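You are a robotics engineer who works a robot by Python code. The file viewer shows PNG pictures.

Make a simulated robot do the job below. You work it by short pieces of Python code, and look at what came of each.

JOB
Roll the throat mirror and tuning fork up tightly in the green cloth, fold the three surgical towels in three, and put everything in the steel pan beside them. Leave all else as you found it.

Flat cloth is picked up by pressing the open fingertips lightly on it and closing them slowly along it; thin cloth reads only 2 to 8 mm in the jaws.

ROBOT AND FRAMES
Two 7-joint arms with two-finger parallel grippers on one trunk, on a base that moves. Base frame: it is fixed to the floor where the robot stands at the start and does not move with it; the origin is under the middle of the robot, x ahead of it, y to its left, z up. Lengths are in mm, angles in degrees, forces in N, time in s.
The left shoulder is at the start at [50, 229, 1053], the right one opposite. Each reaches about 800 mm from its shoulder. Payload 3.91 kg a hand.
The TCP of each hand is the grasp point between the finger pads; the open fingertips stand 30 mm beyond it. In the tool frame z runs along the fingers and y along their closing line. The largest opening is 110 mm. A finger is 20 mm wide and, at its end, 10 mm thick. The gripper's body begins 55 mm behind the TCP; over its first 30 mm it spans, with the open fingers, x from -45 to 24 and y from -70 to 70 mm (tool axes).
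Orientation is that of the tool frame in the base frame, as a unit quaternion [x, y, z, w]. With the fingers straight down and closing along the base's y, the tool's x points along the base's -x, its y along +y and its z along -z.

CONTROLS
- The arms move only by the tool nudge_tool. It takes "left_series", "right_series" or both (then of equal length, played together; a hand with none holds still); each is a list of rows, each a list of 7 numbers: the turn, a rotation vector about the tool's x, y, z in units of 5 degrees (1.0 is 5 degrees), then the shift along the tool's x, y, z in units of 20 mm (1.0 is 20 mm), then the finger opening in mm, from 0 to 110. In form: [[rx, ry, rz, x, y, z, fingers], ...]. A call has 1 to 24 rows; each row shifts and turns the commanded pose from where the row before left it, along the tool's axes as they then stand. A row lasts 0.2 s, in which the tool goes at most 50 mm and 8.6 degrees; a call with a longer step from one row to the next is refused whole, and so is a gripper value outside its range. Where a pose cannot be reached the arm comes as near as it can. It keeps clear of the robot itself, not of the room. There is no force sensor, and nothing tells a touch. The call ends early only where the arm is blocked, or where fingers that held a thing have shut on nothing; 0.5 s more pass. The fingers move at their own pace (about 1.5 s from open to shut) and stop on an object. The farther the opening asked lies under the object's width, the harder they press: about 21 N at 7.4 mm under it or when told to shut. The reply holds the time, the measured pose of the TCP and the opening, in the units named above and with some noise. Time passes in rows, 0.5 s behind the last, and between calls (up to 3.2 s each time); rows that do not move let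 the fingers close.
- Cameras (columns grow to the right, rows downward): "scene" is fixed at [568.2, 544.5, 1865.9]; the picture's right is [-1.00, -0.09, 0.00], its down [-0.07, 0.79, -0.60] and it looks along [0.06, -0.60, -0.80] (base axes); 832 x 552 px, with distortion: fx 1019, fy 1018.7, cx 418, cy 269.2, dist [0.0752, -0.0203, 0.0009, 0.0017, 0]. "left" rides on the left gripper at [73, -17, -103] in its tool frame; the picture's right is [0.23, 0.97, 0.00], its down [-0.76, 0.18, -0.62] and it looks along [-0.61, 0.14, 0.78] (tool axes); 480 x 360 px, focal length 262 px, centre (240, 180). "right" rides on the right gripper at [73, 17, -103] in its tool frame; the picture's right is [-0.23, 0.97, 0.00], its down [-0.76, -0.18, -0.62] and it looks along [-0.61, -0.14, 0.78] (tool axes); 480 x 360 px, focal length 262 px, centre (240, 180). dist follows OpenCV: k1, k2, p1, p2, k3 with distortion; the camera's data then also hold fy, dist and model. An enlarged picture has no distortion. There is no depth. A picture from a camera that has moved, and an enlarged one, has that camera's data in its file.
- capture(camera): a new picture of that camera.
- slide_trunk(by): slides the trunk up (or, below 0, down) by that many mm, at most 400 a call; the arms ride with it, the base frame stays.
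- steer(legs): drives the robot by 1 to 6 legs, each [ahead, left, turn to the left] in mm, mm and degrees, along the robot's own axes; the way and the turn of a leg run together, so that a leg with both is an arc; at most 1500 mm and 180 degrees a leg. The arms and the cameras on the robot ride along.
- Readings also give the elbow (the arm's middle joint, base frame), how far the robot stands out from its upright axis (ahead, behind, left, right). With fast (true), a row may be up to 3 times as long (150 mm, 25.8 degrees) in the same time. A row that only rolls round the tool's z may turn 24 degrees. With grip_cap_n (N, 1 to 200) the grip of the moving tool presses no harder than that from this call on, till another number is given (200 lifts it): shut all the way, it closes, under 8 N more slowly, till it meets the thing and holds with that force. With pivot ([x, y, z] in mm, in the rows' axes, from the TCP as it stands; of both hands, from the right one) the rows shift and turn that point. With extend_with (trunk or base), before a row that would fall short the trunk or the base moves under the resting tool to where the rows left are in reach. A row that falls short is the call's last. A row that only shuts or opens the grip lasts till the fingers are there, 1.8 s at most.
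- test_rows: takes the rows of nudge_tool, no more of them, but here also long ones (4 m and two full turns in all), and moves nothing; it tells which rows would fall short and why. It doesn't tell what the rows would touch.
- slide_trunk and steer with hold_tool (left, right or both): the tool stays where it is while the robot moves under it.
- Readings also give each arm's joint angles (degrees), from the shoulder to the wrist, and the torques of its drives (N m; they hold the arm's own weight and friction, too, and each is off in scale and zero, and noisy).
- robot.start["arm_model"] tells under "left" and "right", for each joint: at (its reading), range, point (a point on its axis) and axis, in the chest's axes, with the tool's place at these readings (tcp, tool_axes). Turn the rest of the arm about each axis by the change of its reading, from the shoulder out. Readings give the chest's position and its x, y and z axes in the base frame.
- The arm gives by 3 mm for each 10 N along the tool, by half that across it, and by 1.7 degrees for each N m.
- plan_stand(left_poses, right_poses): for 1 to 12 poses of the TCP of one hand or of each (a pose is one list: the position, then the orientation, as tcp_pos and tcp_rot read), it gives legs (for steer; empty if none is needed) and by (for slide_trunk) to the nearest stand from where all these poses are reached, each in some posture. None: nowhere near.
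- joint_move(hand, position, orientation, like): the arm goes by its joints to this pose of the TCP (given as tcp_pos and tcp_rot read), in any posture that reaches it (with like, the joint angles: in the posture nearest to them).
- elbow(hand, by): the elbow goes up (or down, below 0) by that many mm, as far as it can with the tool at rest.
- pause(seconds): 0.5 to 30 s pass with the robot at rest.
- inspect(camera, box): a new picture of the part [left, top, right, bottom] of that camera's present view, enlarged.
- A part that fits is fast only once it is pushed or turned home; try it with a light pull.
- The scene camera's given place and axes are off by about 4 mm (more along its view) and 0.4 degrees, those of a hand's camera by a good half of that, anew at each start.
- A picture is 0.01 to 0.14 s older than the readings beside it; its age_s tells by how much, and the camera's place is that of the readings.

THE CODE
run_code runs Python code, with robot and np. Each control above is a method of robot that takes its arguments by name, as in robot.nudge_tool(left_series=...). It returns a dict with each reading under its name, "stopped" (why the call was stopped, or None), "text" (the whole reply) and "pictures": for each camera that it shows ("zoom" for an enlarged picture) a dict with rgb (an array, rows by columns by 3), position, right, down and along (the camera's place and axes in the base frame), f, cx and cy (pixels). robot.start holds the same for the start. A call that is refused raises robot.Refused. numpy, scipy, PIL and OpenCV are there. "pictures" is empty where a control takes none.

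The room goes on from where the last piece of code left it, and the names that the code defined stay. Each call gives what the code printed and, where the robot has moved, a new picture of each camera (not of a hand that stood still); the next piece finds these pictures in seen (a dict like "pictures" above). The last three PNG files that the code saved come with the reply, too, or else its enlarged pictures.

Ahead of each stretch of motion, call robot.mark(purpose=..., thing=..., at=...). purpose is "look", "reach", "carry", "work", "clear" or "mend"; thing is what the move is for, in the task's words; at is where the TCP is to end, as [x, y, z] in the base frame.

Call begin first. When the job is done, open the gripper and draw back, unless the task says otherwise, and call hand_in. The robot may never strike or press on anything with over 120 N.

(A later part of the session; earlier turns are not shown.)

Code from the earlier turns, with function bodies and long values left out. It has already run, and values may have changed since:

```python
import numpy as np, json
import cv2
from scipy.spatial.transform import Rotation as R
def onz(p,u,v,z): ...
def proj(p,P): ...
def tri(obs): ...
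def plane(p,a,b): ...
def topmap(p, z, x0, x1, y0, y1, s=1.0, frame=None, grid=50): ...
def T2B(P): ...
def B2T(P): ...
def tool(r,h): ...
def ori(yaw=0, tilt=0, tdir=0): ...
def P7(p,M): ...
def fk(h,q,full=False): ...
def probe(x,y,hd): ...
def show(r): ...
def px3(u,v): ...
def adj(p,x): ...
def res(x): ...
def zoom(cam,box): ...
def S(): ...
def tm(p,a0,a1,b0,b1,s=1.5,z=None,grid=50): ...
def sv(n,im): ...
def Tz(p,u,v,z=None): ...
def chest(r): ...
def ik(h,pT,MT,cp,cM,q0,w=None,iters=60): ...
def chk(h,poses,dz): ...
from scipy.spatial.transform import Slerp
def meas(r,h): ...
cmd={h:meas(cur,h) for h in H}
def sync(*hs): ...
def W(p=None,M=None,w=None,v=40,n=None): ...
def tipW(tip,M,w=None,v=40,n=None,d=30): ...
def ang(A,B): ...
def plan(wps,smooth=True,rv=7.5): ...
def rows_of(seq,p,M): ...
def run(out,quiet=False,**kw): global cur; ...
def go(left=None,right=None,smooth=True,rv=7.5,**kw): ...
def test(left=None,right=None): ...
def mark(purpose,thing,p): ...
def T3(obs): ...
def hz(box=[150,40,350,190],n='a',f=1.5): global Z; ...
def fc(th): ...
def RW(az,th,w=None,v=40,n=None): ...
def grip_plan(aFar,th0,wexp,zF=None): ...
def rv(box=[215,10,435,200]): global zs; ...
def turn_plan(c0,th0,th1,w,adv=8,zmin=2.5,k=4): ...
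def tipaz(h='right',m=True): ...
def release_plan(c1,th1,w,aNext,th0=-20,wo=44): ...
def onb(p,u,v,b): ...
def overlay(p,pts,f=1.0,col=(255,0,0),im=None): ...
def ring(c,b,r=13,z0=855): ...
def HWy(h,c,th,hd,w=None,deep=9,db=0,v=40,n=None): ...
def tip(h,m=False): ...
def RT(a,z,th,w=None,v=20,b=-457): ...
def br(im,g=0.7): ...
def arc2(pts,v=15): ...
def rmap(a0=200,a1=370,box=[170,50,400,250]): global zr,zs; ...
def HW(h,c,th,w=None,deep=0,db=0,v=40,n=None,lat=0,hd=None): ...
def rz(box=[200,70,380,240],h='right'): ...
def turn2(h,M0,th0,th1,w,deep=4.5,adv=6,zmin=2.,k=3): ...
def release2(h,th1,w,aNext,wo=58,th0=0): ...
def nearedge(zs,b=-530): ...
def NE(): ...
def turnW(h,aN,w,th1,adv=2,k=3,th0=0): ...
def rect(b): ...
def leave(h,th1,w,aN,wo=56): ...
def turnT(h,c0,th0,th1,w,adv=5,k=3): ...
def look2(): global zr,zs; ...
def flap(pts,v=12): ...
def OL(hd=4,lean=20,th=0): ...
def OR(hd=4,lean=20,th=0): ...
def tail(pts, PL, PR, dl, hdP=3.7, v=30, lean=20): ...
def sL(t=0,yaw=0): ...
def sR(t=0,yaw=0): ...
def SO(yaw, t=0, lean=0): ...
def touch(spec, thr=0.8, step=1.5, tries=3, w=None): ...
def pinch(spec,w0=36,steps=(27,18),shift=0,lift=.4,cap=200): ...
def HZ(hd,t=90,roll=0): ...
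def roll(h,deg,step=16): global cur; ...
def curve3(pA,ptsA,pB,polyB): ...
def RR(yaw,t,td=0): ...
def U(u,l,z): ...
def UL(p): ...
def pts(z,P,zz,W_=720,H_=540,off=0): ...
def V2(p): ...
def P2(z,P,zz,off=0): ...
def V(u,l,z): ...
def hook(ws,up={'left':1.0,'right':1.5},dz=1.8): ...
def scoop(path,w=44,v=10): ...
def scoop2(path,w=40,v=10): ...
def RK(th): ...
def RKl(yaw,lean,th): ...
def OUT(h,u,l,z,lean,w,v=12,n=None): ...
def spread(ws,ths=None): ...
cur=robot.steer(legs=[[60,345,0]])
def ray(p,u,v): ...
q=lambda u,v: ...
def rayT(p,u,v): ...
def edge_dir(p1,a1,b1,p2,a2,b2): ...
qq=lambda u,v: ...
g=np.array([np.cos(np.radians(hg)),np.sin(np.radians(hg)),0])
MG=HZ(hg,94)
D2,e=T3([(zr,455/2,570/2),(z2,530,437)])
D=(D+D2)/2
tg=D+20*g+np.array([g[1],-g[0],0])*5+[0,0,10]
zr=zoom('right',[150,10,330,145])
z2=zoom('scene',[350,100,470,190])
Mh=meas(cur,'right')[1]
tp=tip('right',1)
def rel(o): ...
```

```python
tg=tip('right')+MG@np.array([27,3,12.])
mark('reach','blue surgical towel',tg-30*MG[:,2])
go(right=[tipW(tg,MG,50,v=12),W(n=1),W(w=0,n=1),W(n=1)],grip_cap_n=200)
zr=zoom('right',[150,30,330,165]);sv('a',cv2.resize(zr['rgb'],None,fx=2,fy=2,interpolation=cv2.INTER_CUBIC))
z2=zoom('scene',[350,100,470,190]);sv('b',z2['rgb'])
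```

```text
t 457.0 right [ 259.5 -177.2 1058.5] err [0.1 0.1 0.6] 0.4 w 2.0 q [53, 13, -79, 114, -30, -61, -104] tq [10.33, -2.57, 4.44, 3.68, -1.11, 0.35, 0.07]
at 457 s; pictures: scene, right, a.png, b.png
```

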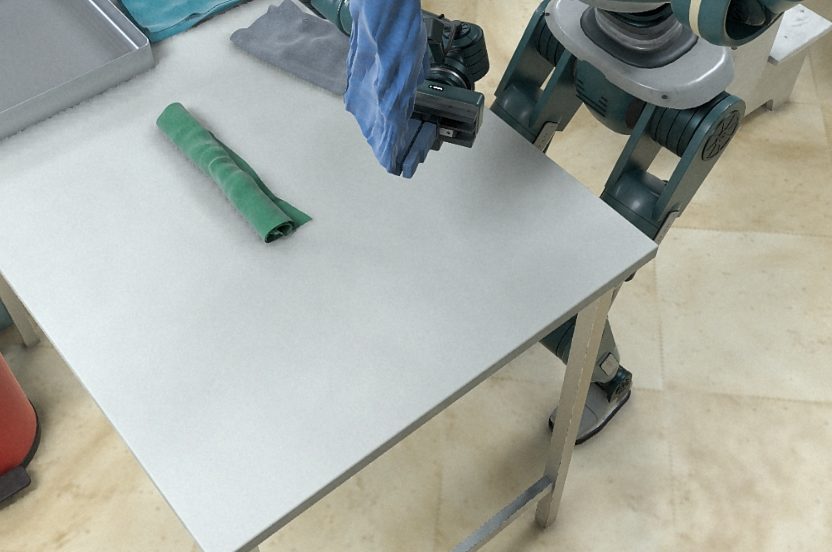

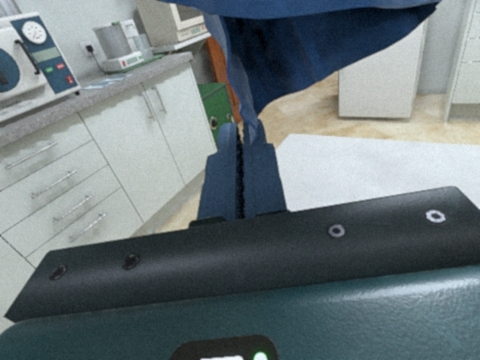

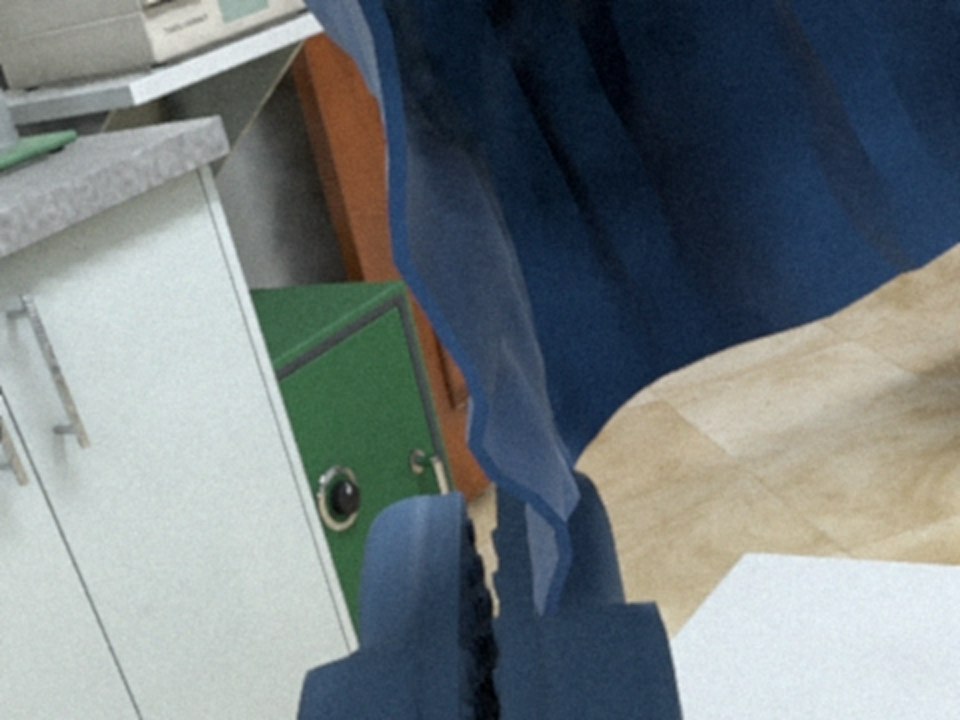

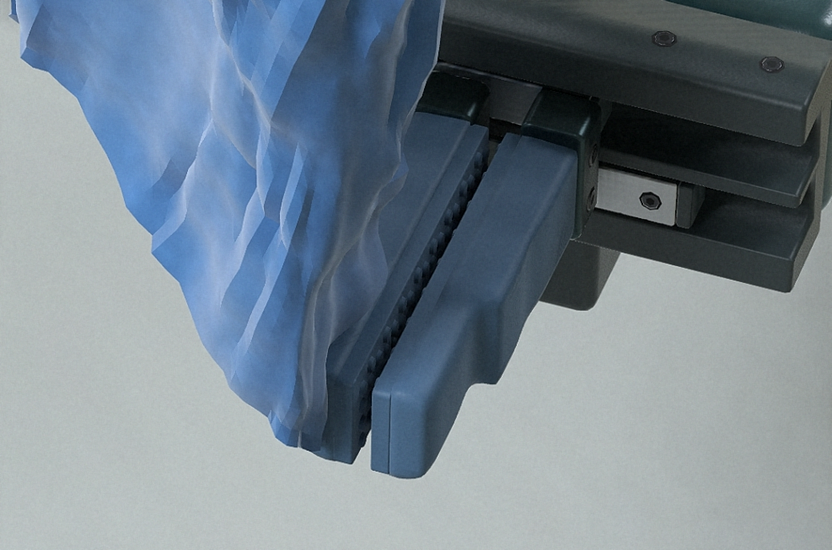

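```python
mark('carry','blue surgical towel',[235,-205,1080])
go(left=[tipW([255,-165,1375],ori(0,62,0),v=14)],right=[tipW(tg+[-22,-26,22],HZ(32,90),v=14)])
zr=zoom('right',[150,30,330,165]);sv('a',cv2.resize(zr['rgb'],None,fx=2,fy=2,interpolation=cv2.INTER_CUBIC))
z2=zoom('scene',[330,50,510,185]);sv('b',z2['rgb'])
```

```text
t 458.6 left [ 228.  -164.  1389.9] err [-0.5  1.   0.8] 0.2 w 3.8 q [150, 38, -94, 108, -93, 86, -110] tq [7.66, -2.21, 4.42, -4.57, -0.83, -0.45, 0.06]
t 458.6 right [ 237.  -203.6 1082.5] err [-0.4 -0.2  0.5] 0.1 w 2.0 q [55, 16, -77, 124, -20, -68, -110] tq [10.14, -2.15, 4.44, 2.73, -1.19, 0.46, 0.08]
at 459 s; pictures: scene, right, left, a.png, b.png
```

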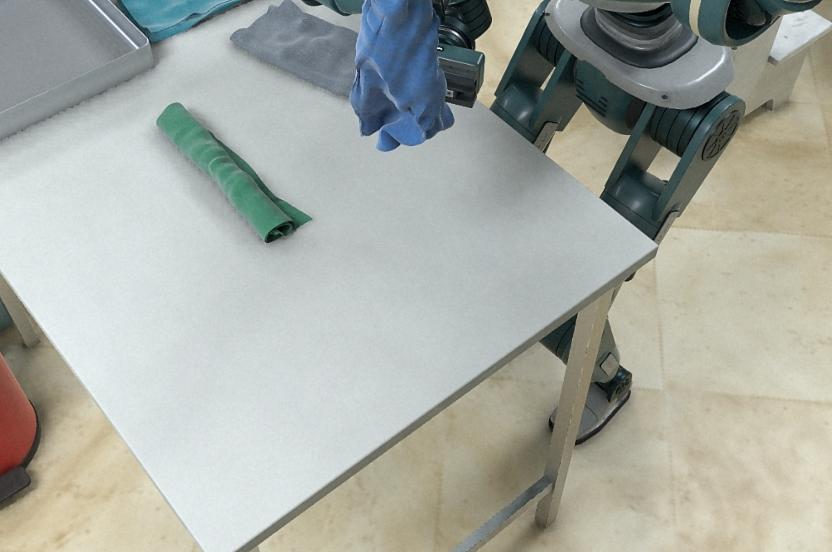

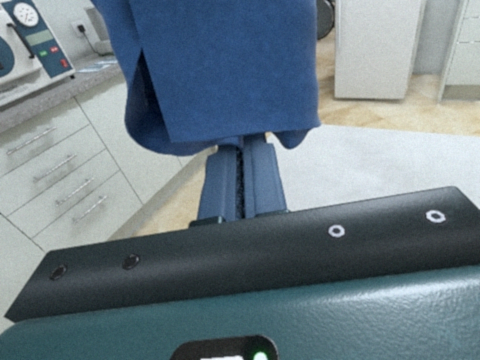

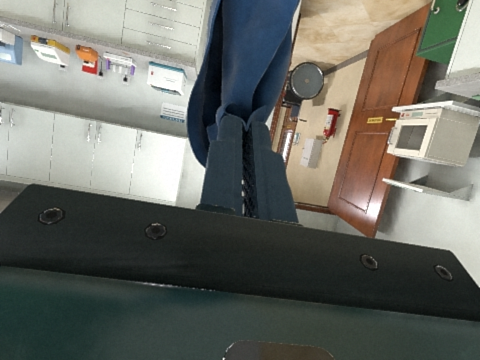

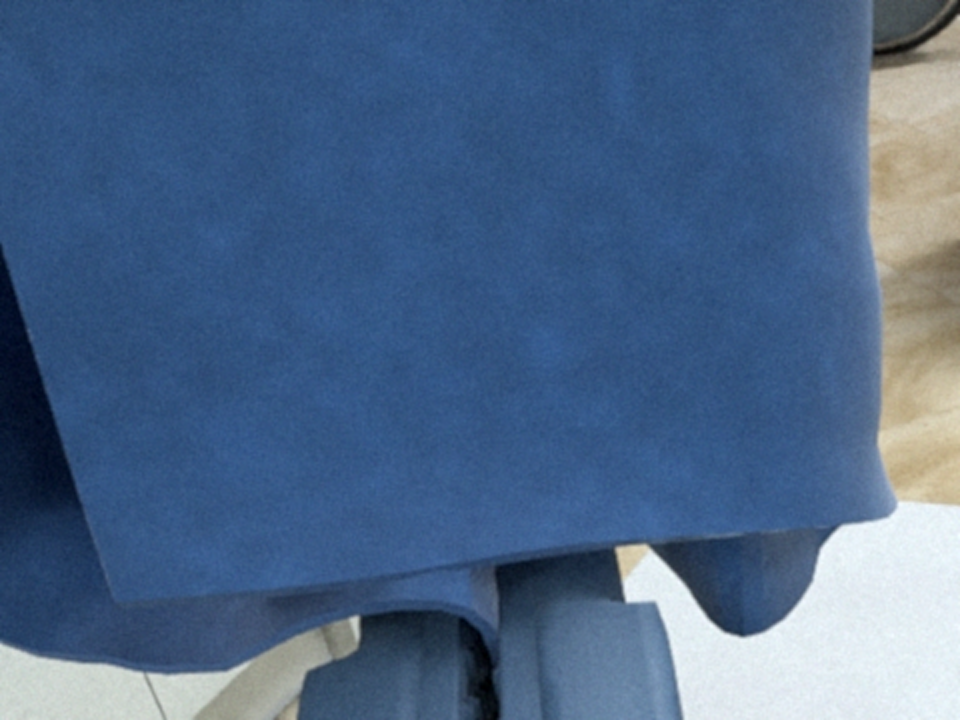

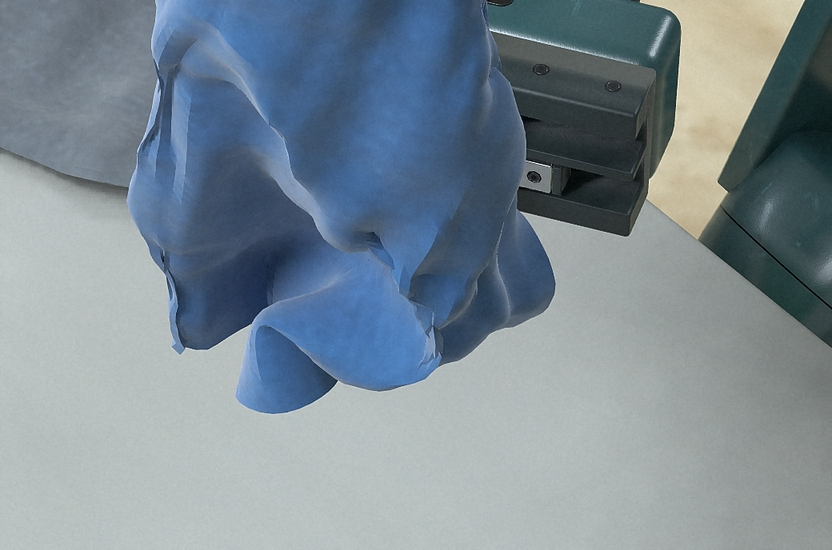

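```python
def RZ(d): return R.from_euler('z',d,degrees=True).as_matrix()
MRh=RZ(-18)@SO(0,58)
ML2=HZ(-52,72)
Lw=[tipW([305,-85,1255],ori(60,64,-22),v=30),tipW([310,-70,1075],ML2,v=30)]
Rw=[tipW([243,-240,1160],Slerp([0,1],R.from_matrix([cmd['right'][1],MRh]))(.5).as_matrix(),v=30),tipW([240,-262,1265],MRh,v=30)]
test(Lw,Rw);print(ang(cmd['left'][1],Lw[0]['M']),ang(Lw[0]['M'],ML2),ang(cmd['right'][1],MRh))
```

```text
every row is in reach
74.20416040305595 90.28696534474585 110.21180180588976
at 459 s; pictures: scene, right
```

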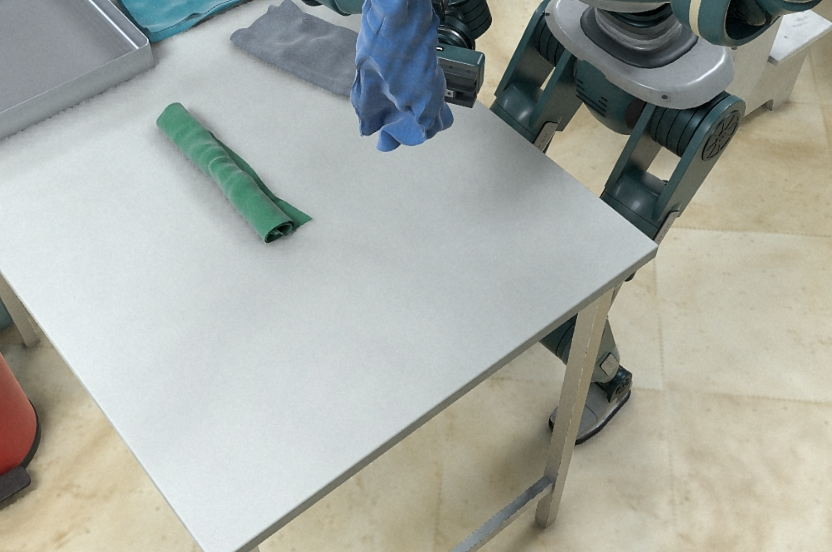

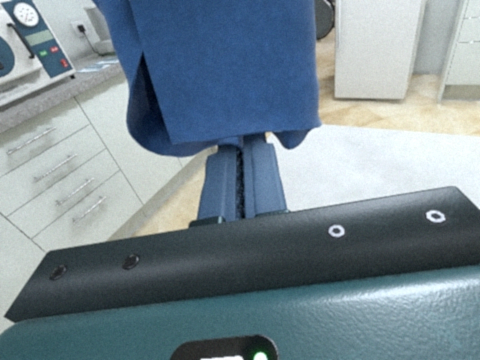

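```python
Rw[0]=tipW([245,-250,1125],Rw[0]['M'],v=30)
mark('carry','blue surgical towel',Rw[-1]['p'])
go(left=Lw,right=Rw,rv=8.3)
z2=zoom('scene',[230,0,600,245]);sv('b',z2['rgb'])
```

```text
t 464.1 left [ 292.7  -46.8 1084.6] err [0.3 0.7 0.3] 0.3 w 3.6 q [97, 82, -101, 114, -38, 23, -57] tq [7.95, -2.26, 7.03, -0.19, 0.37, -0.58, 0.11]
t 464.1 right [ 231.9 -286.1 1281.6] err [-0.2  0.1  0.7] 0.3 w 2.0 q [153, 31, -128, 105, -6, 31, -131] tq [8.94, -0.53, 3.63, -4.91, 0.17, -0.58, 0.05]
at 464 s; pictures: scene, right, left, b.png
```

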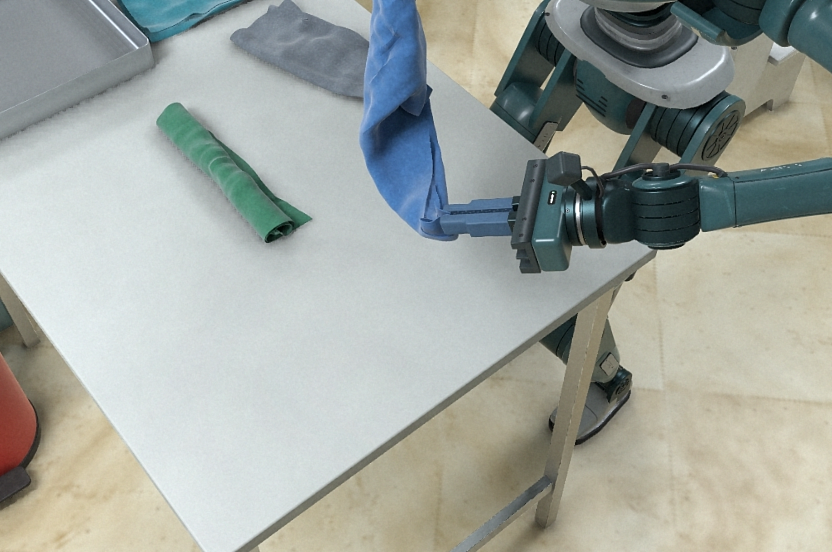

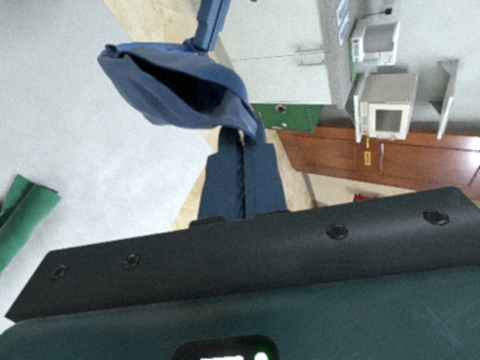

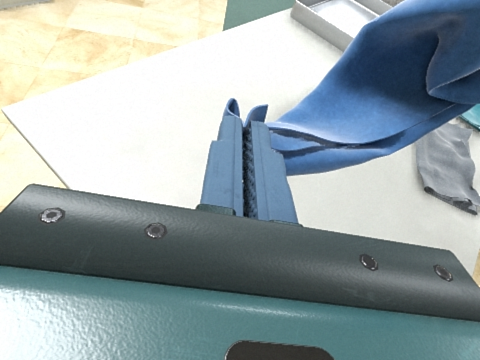

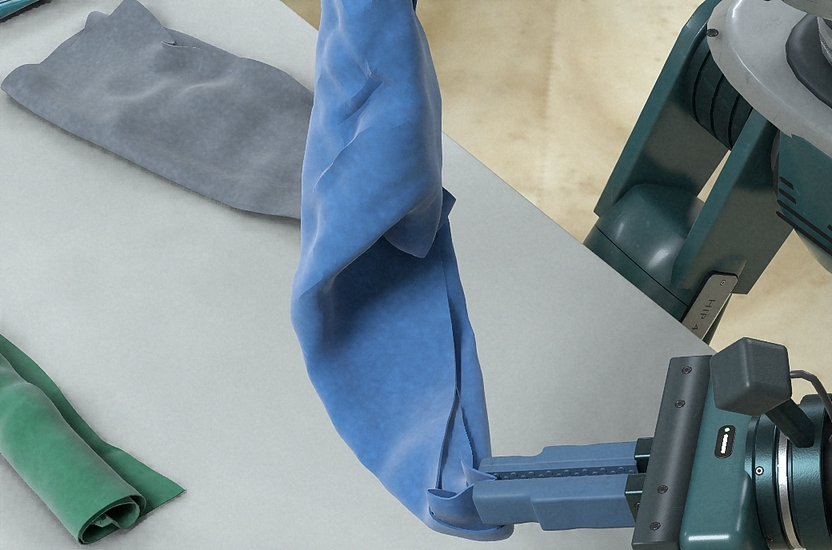

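```python
mark('clear','blue surgical towel',[285,-70,1050])
go(left=[tipW([287,-125,1010],ML2,v=25),W(w=40,n=2),tipW([302,-92,1035],ML2,44,v=20),W(n=1)],
   right=[W(),W(n=2),tipW([240,-262,1280],MRh,v=12),tipW([240,-262,1295],MRh,v=10)])
z2=zoom('scene',[230,0,600,245]);sv('b',z2['rgb'])
```

```text
t 467.2 left [ 284.4  -69.7 1044.9] err [-0.  -0.2  0.6] 0.3 w 43.6 q [88, 80, -99, 117, -37, 15, -62] tq [8.83, -0.88, 6.49, 0.6, 0.18, -0.64, 0.16]
t 467.2 right [ 232.1 -286.4 1311.2] err [-0.1 -0.2  0.3] 0.2 w 2.0 q [152, 32, -123, 100, -12, 36, -124] tq [8.96, -1.3, 4.0, -5.01, 0.13, -0.6, 0.05]
at 467 s; pictures: scene, right, left, b.png
```

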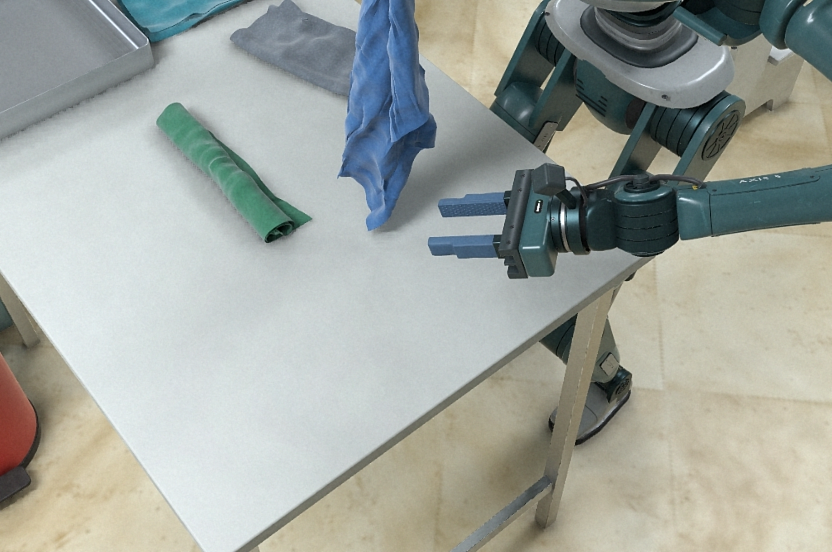

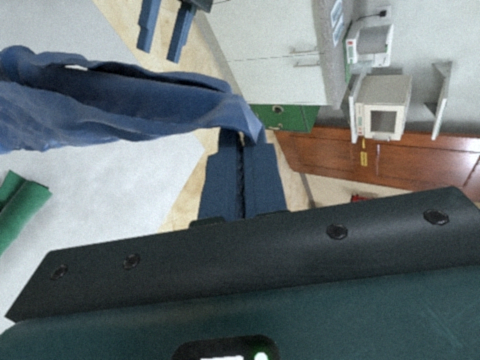

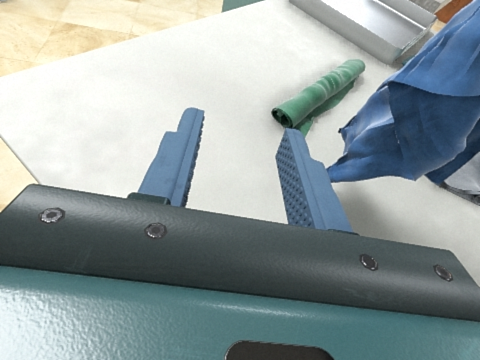

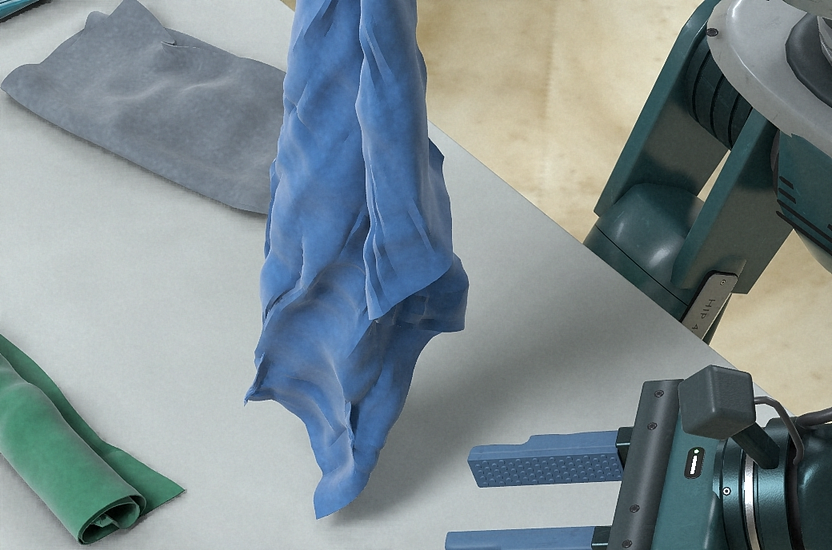

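```python
z2=zoom('scene',[300,40,520,240]);sv('b',z2['rgb'])
zl=zoom('left',[290,0,480,210]);sv('a',cv2.resize(zl['rgb'],None,fx=2,fy=2,interpolation=cv2.INTER_CUBIC))
zr=zoom('right',[0,20,280,190]);sv('c',cv2.resize(zr['rgb'],None,fx=2,fy=2,interpolation=cv2.INTER_CUBIC))
```

```text
at 471 s; pictures: b.png, a.png, c.png
```

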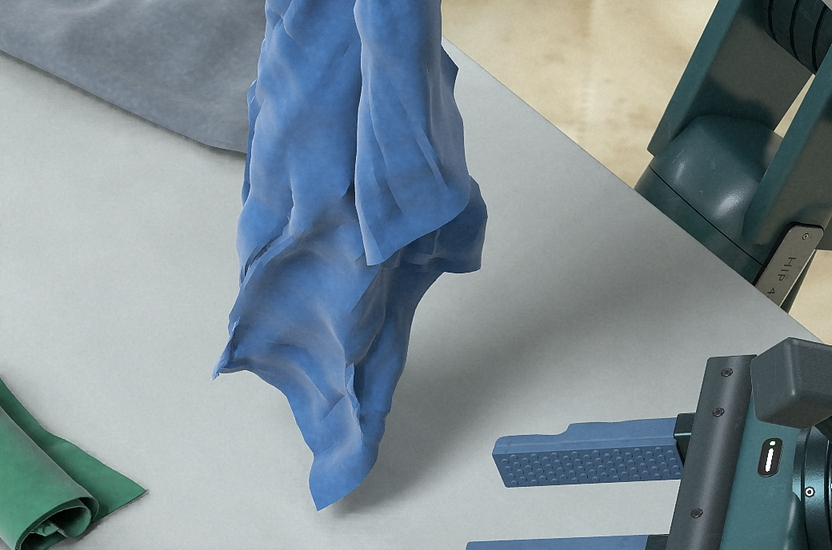

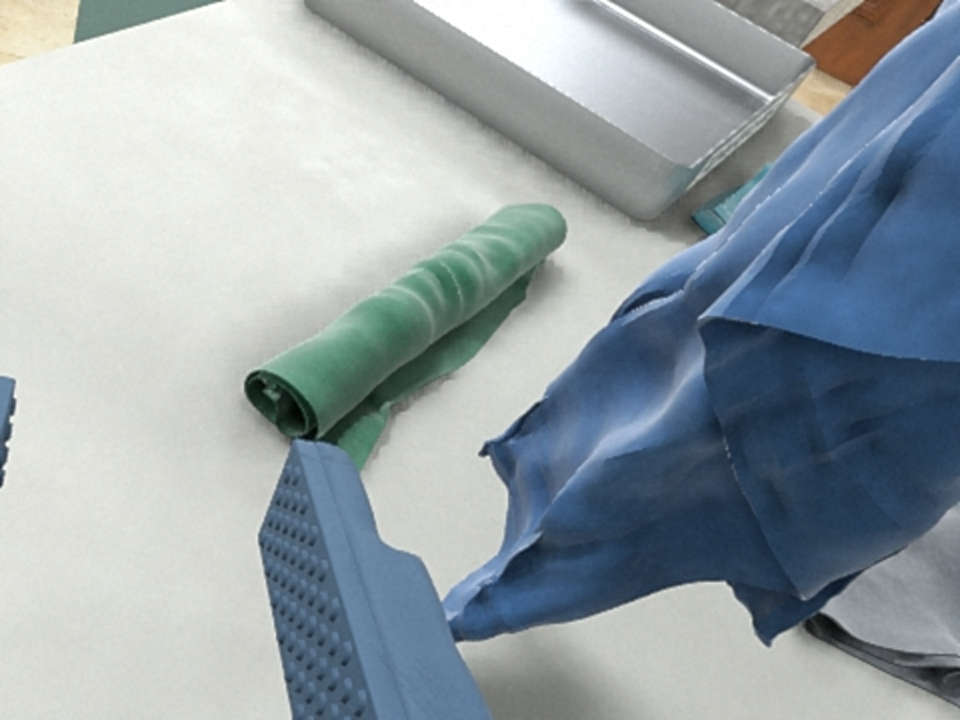

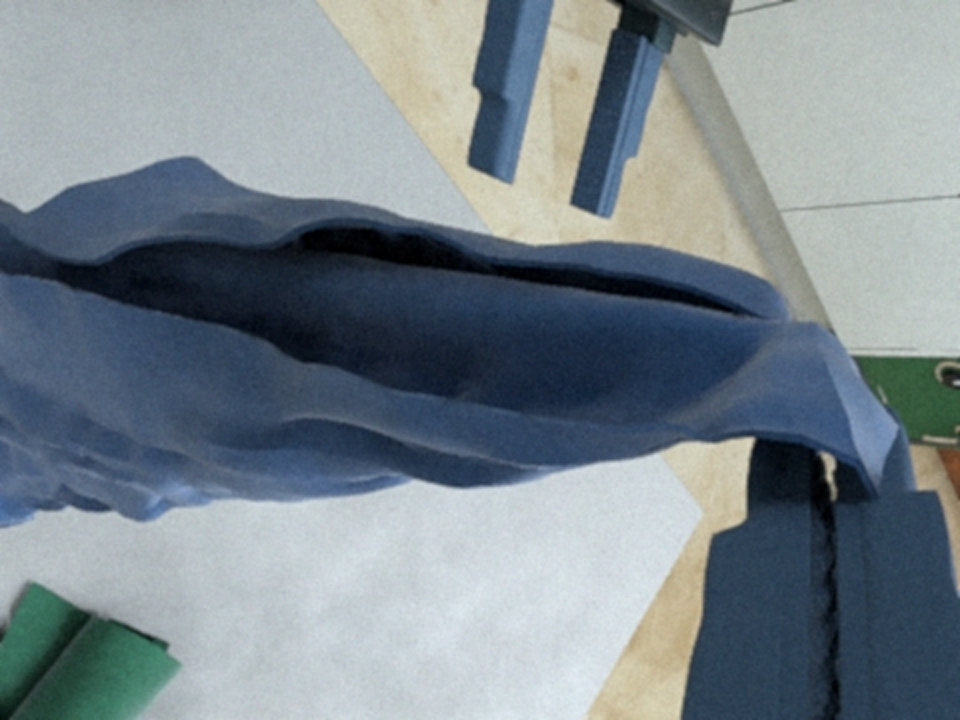

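```python
B_,e=T3([(zl,702/2,320/2),(z2,368,265)]);print(B_,e,'dist to right tip',np.linalg.norm(B_-tip('right')))
print('up edge',edge_dir(zl,(702/2,320/2),(790/2,225/2),z2,(368,265),(357,190)).round(2),'other edge',edge_dir(zl,(702/2,320/2),(900/2,357/2),z2,(368,265),(440,228)).round(2))
print('pts on other edge',[T3([(zl,u/2,v/2),(z2,440,228)]) for u,v in [(820,342),(860,350),(900,357),(950,361)]])
print('far corner',T3([(zl,483/2,452/2),(z2,214,378)]),'low',T3([(zl,450/2,630/2),(z2,318,510)]))
```

```text
[ 250.8 -223.  1044.5] [1.5 1.5] dist to right tip 253.74768964465468
up edge [-0.02 -0.18  0.98] other edge [-0.7   0.48  0.52]
pts on other edge [(array([ 230.1, -203.3, 1063.7]), array([1.3, 1.3])), (array([ 226.1, -205.9, 1063. ]), array([1.8, 1.8])), (array([ 222.5, -207.6, 1063. ]), array([4.8, 4.8])), (array([ 219.2, -208. , 1064.5]), array([8.3, 8.3]))]
far corner (array([ 277.5, -305.8,  924.8]), array([0.2, 0.2])) low (array([ 246.5, -274.3,  855.4]), array([12.3, 12.3]))
at 471 s; pictures: none, as the robot has not moved
```

```python
print('fold2',T3([(zl,703/2,345/2),(z2,385,268)]),'fold3',T3([(zl,800/2,598/2),(z2,480,270)]),'fold4',T3([(zl,768/2,645/2),(z2,457,67)]))
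for dr,pos,hl in [(65,(170,-270),-115),(75,(150,-275),-115),(80,(150,-275),-120),(90,(130,-280),-115),(70,(130,-280),-130)]:
    Bn=np.array([*pos,1044.5])+RZ(dr)@np.array([11,39,0.])
    print(dr,pos,hl,Bn.round())
    test([tipW(Bn+[25,55,5],HZ(hl,85)),tipW(Bn,HZ(hl,85))],[tipW([*pos,1295],RZ(dr)@MRh),W()])
```

```text
fold2 (array([ 246.7, -217.4, 1043.4]), array([0.8, 0.8])) fold3 (array([ 190.6, -221.3, 1004.6]), array([1.9, 1.9])) fold4 (array([ 133.6, -320. ,  963. ]), array([43., 43.]))
65 (170, -270) -115 [ 139. -244. 1044.]
every row is in reach
75 (150, -275) -115 [ 115. -254. 1044.]
every row is in reach
80 (150, -275) -120 [ 114. -257. 1044.]
every row is in reach
90 (130, -280) -115 [  91. -269. 1044.]
every row is in reach
70 (130, -280) -130 [  97. -256. 1044.]
every row is in reach
at 472 s; pictures: scene
```

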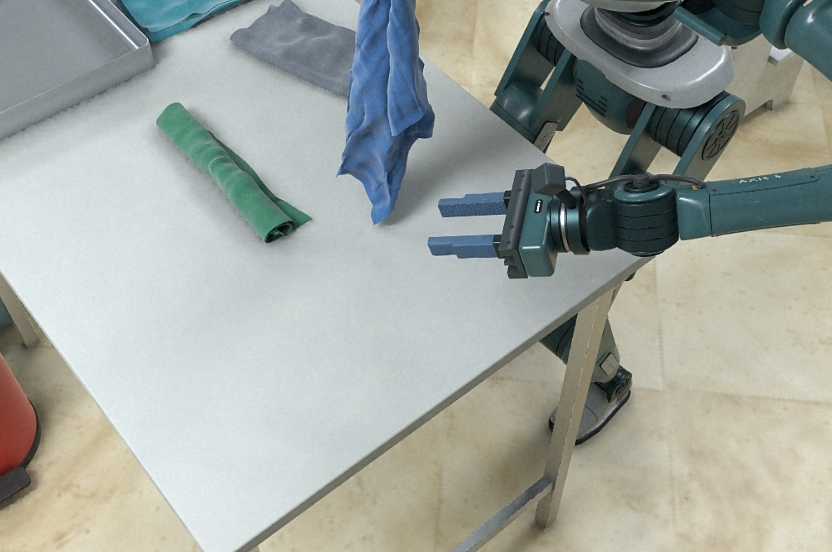

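```python
dr=80;hl=-120;gl=np.array([np.cos(np.radians(hl)),np.sin(np.radians(hl)),0])
Bn=np.array([114,-257,1015.])
Rw=[tipW([195,-268,1298],RZ(dr/2)@MRh,v=20),tipW([152,-275,1292],RZ(dr-4)@MRh,v=20),tipW([150,-275,1266],RZ(dr)@MRh,v=8)]
Lw=[tipW([255,-125,1030],HZ(-85,76),40,v=25),tipW(Bn-90*gl+[0,0,8],HZ(hl+4,79),36,v=25),tipW(Bn-70*gl+[0,0,8],HZ(hl,80),36,v=25)]
test(Lw,Rw)
mark('reach','blue surgical towel',Lw[-1]['p'])
go(left=Lw,right=Rw,rv=6)
z2=zoom('scene',[330,0,560,190]);sv('b',z2['rgb'])
zl=zoom('left',[110,0,390,210]);sv('a',cv2.resize(zl['rgb'],None,fx=2,fy=2,interpolation=cv2.INTER_CUBIC))
```

```text
every row is in reach
t 475.9 left [ 164.  -171.3 1028.1] err [ 0.2 -0.5 -0.1] 0.3 w 35.6 q [77, 57, -92, 100, -17, 74, -99] tq [11.99, 0.27, 6.21, 0.86, 0.92, 0.07, 0.14]
t 475.9 right [ 172.2 -286.9 1281.5] err [-0.3  0.1 -0.4] 0.2 w 2.0 q [112, 14, -83, 65, -14, 107, -167] tq [13.64, 1.07, 4.57, -1.5, 0.72, -0.05, 0.13]
at 476 s; pictures: scene, right, left, b.png, a.png
```

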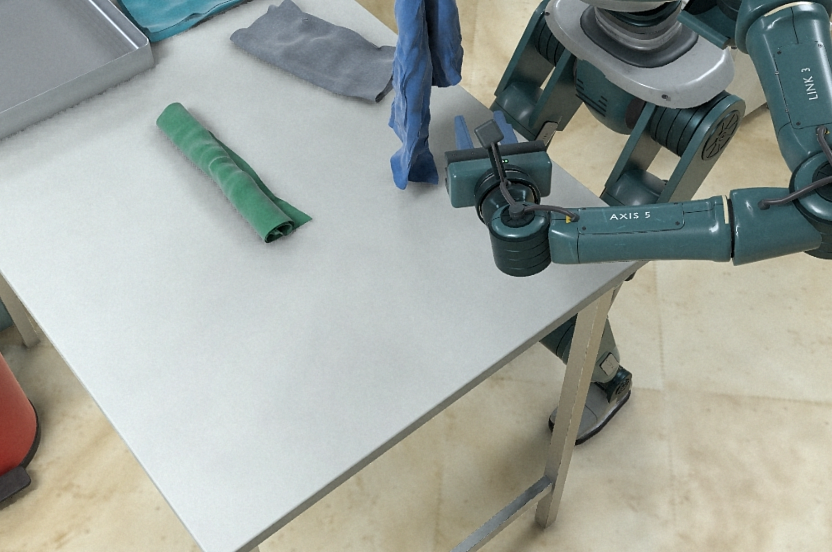

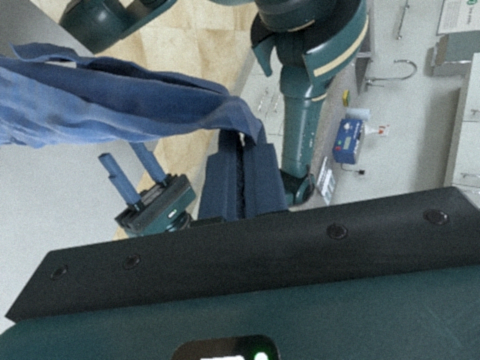

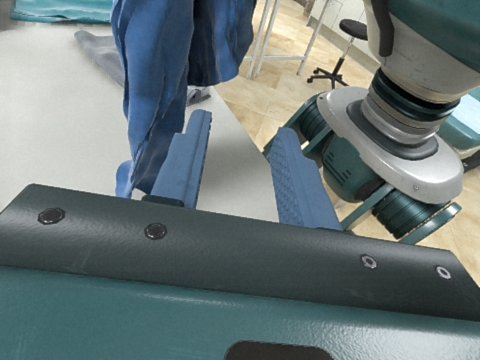

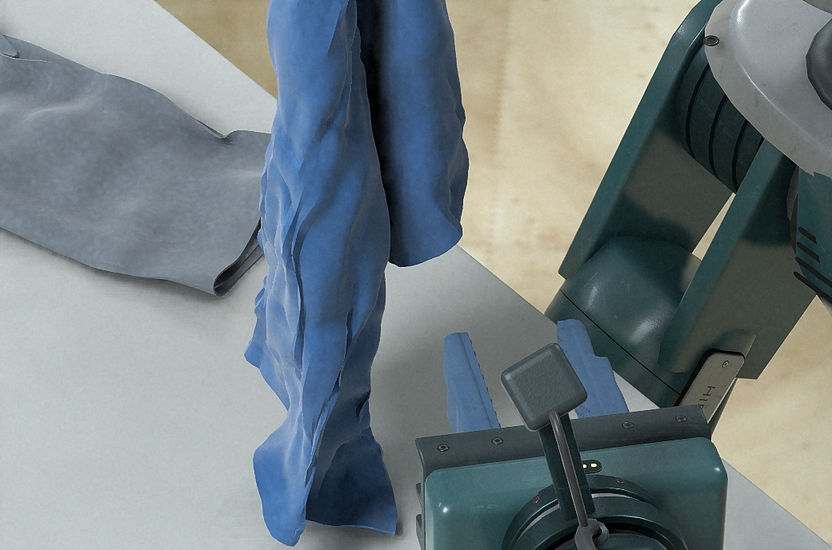

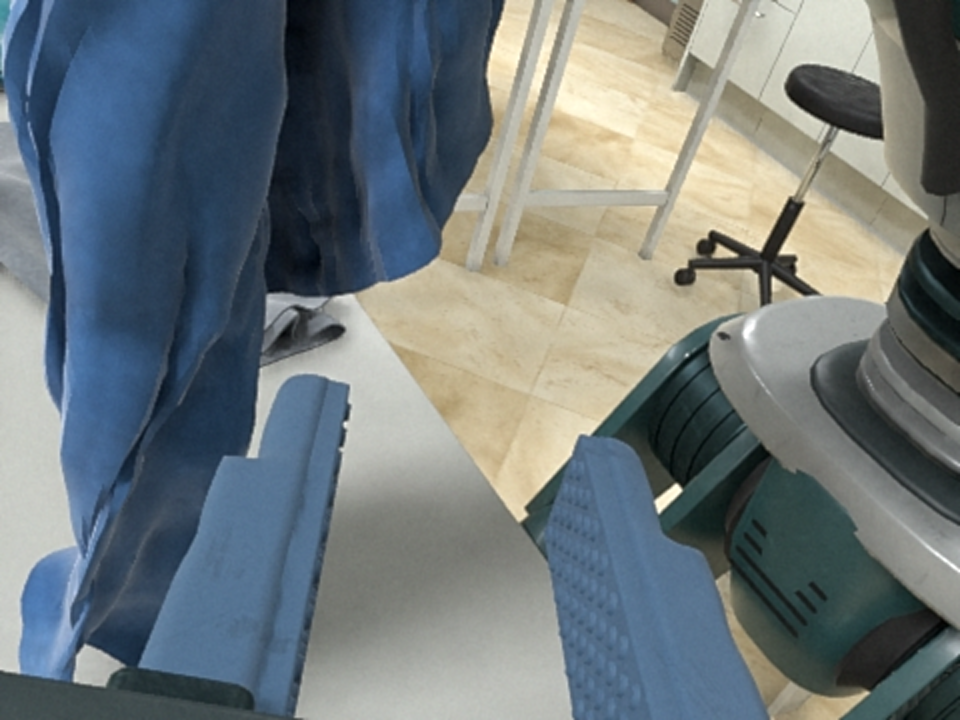

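```python
z2=zoom('scene',[390,10,490,110]);sv('b',(np.clip(z2['rgb']/255.,0,1)**.7*255).astype(np.uint8))
zl=zoom('left',[130,0,290,120]);sv('a',cv2.resize((np.clip(zl['rgb']/255.,0,1)**.6*255).astype(np.uint8),None,fx=2,fy=2,interpolation=cv2.INTER_CUBIC))
zr=zoom('right',[0,20,200,170]);sv('c',cv2.resize((np.clip(zr['rgb']/255.,0,1)**.7*255).astype(np.uint8),None,fx=2,fy=2,interpolation=cv2.INTER_CUBIC))
```

```text
at 477 s; pictures: b.png, a.png, c.png
```

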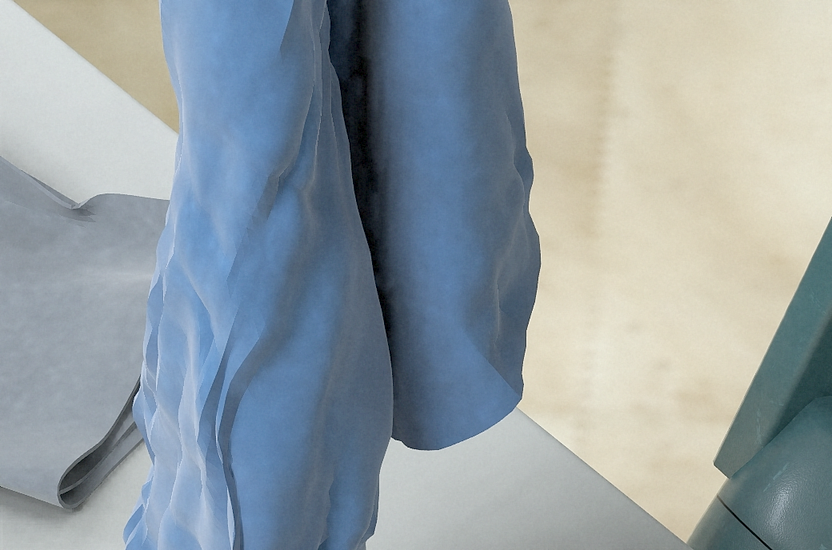

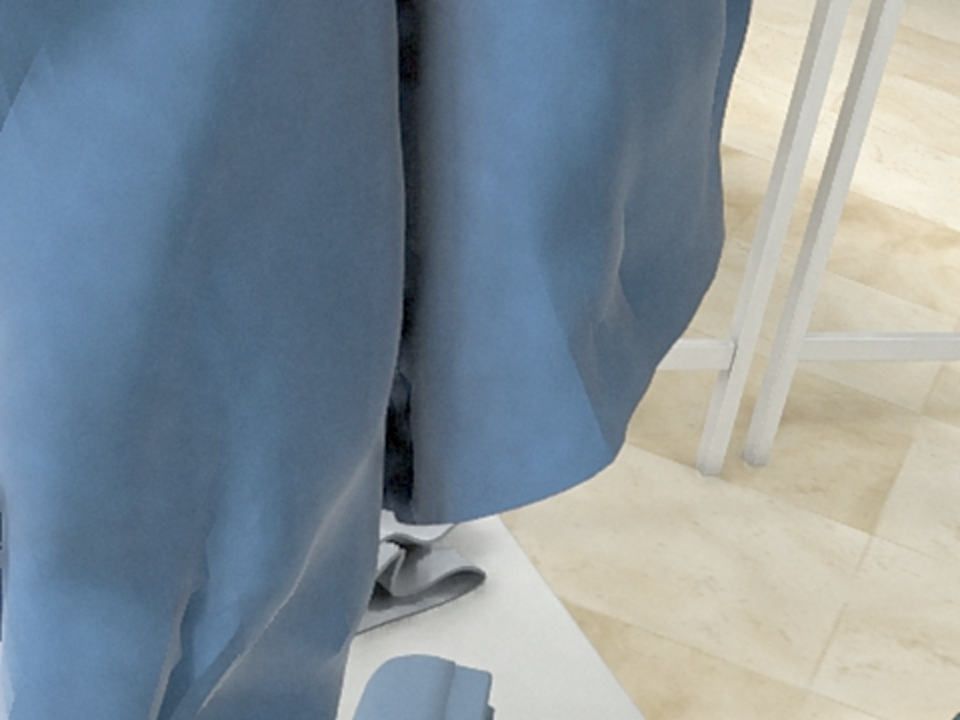

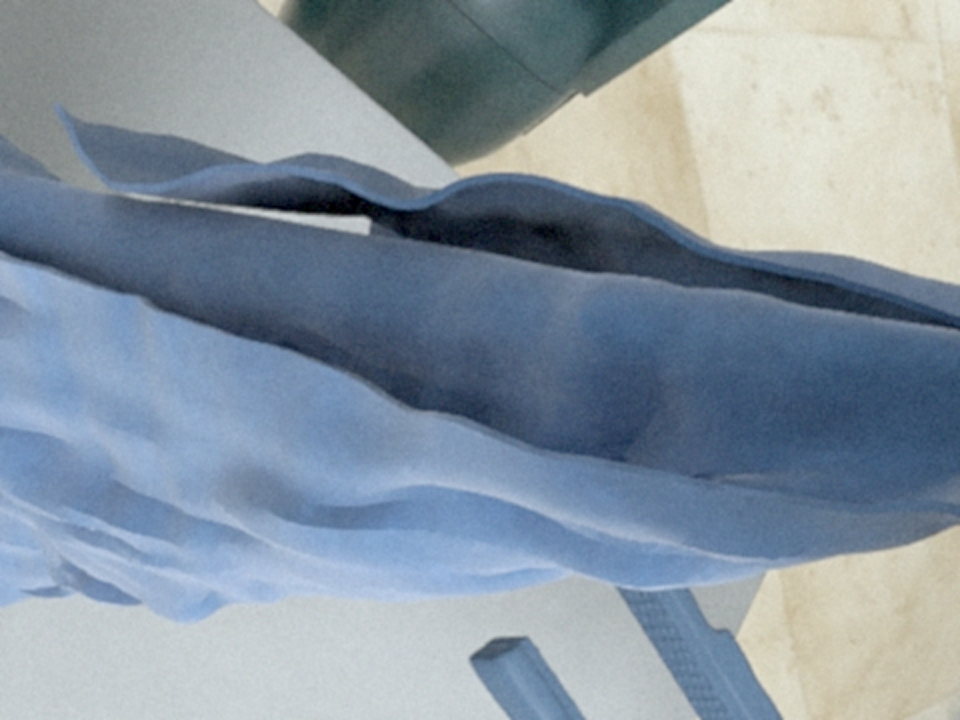

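```python
o,d=rayT(zr,60/2,105/2);tp=tip('right',1);s=S();pl=robot.capture(camera='left')['pictures']['left']
for L_ in range(240,380,20):
    X=o+d*L_;Xb=np.array([240,-262,1295.])+RZ(-80)@(X-tp)
    print(X.round(),round(np.linalg.norm(X-tp)),'scene now',proj(s,T2B(X))[0].round(),'left',proj(pl,T2B(X))[0].round(),'before',proj(s,T2B(Xb))[0].round())
print('fold',T3([(zl,415/2,522/2),(z2,392,438)]),T3([(zl,615/2,458/2),(z2,522,398)]))
```

```text
[ 137. -348. 1124.] 160 scene now [399. -17.] left [ 180. -153.] before [429.   9.]
[ 131. -345. 1106.] 176 scene now [405.  -4.] left [ 188. -105.] before [431.  26.]
[ 126. -342. 1087.] 193 scene now [411.   8.] left [195. -65.] before [433.  43.]
[ 120. -339. 1068.] 210 scene now [416.  20.] left [202. -30.] before [435.  60.]
[ 114. -336. 1049.] 228 scene now [421.  32.] left [207.   0.] before [437.  76.]
[ 108. -333. 1030.] 246 scene now [426.  43.] left [211.  26.] before [439.  92.]
[ 103. -330. 1011.] 265 scene now [431.  54.] left [216.  50.] before [440. 108.]
fold (array([ 136.5, -282.4, 1003.5]), array([1.1, 1.1])) (array([ 124.6, -254. , 1028.2]), array([1.5, 1.5]))
at 477 s; pictures: none, as the robot has not moved
```

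```python
def MRr(hd,t): return RZ(hd-90)@SO(0,t)
Rw=[tipW([185,-270,1298],MRr(110,56),v=22),tipW([260,-255,1300],MRr(45,52),v=22),tipW([316,-238,1296],MRr(-12,50),v=20),tipW([320,-235,1268],MRr(-16,50),v=8)]
Lw=[tipW([195,-125,1030],HZ(-100,80),36,v=25),tipW([240,-100,1035],HZ(-68,80),36,v=25),tipW([268,-108,1040],HZ(-42,80),36,v=25),tipW([278,-116,1040],HZ(-38,80),36,v=25)]
test(Lw+[tipW([355,-175,1035],HZ(-38,85))],Rw+[W()])
```

```text
every row is in reach
at 477 s; pictures: scene
```

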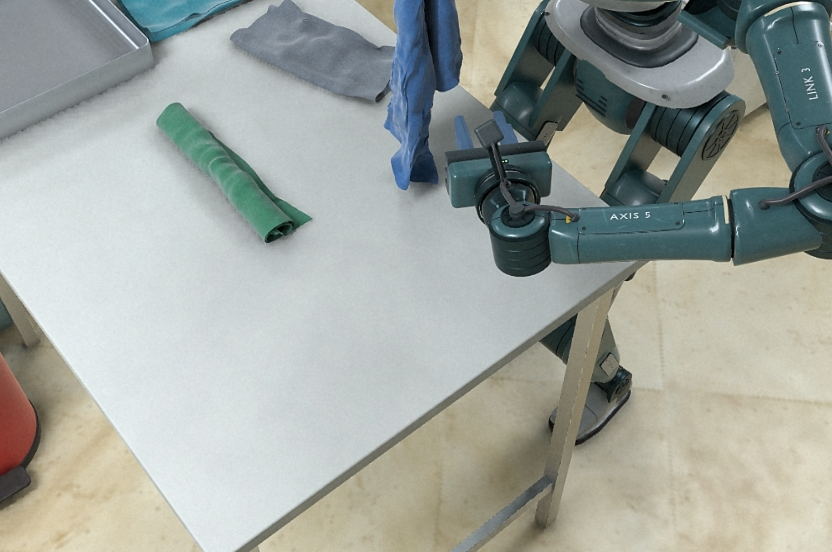

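```python
mark('reach','blue surgical towel',Lw[-1]['p'])
go(left=Lw,right=Rw,rv=8)
z2=zoom('scene',[230,40,480,270]);sv('b',z2['rgb'])
zl=zoom('left',[130,0,430,225]);sv('a',cv2.resize(zl['rgb'],None,fx=2,fy=2,interpolation=cv2.INTER_CUBIC))
```

```text
t 483.5 left [ 255.1  -97.2 1045.9] err [0.4 0.7 0.7] 0.2 w 35.6 q [13, 72, -26, 133, 30, -16, -140] tq [6.3, 6.37, 5.87, 2.05, -0.26, 0.73, 0.13]
t 483.5 right [ 297.3 -228.4 1287.7] err [-0.6  0.3  0.4] 0.4 w 2.0 q [150, -10, -118, 73, -73, 77, -3] tq [9.41, 6.6, 1.61, -5.56, -0.96, 0.01, 0.08]
at 484 s; pictures: scene, right, left, b.png, a.png
```

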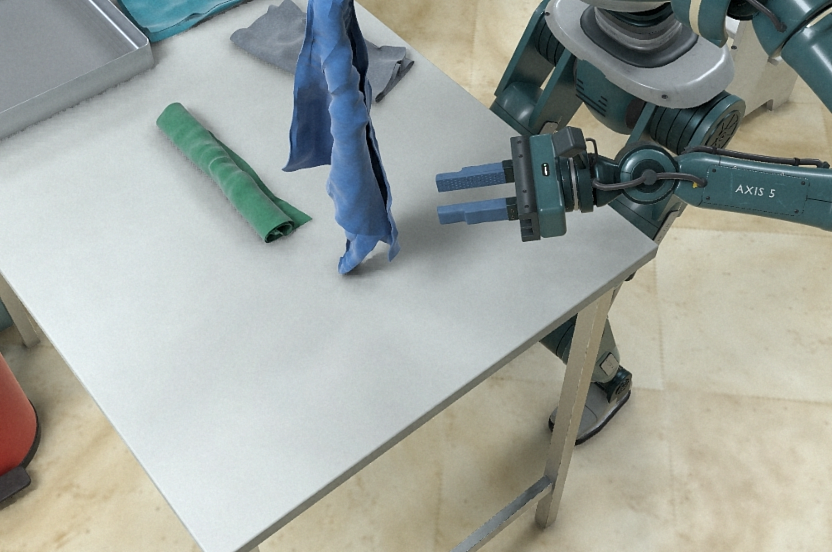

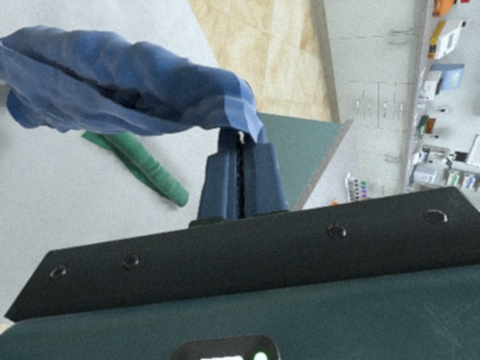

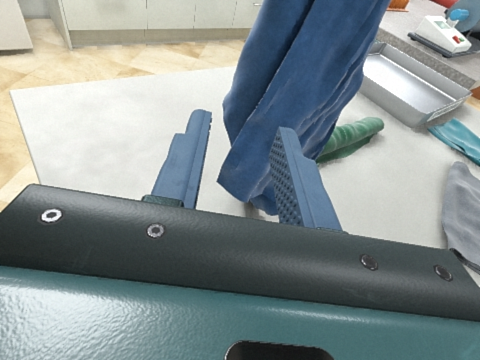

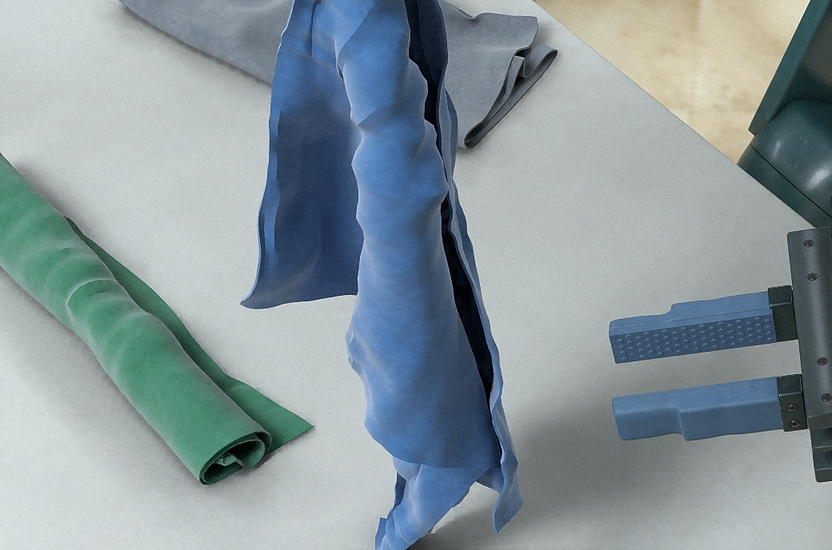

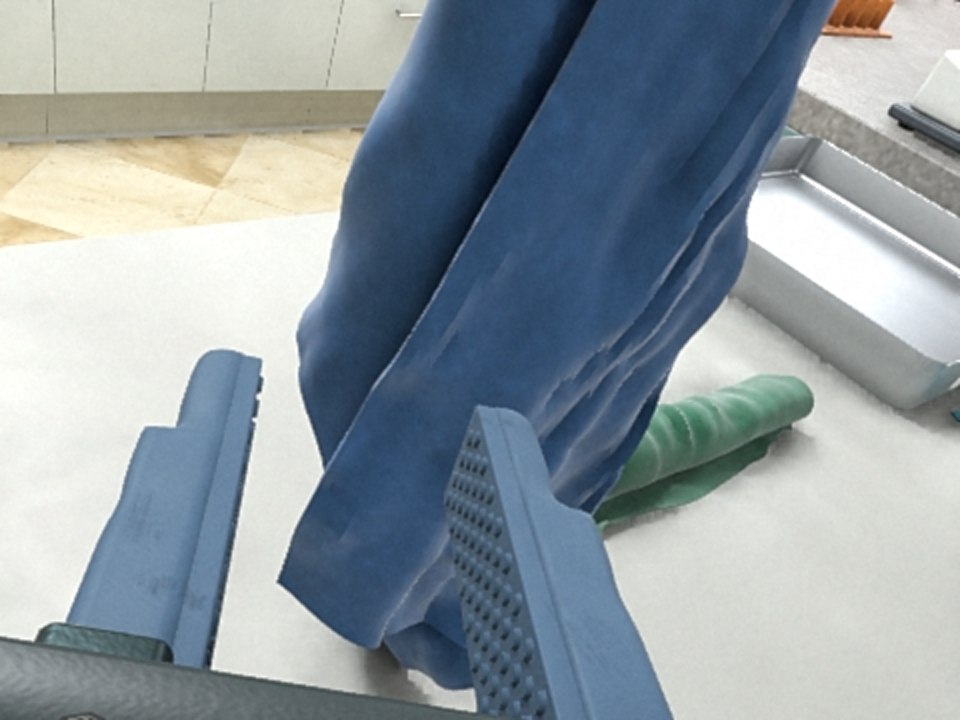

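```python
z2=zoom('scene',[240,40,440,200]);sv('b',z2['rgb'])
zr=zoom('right',[0,10,280,190]);sv('a',cv2.resize(zr['rgb'],None,fx=2,fy=2,interpolation=cv2.INTER_CUBIC))
print(B2T(cur['left_elbow']),B2T(cur['right_elbow']))
```

```text
[-104.65180362  230.51681067 1070.1       ] [  11.38441918 -451.20483708 1421.8       ]
at 485 s; pictures: b.png, a.png
```

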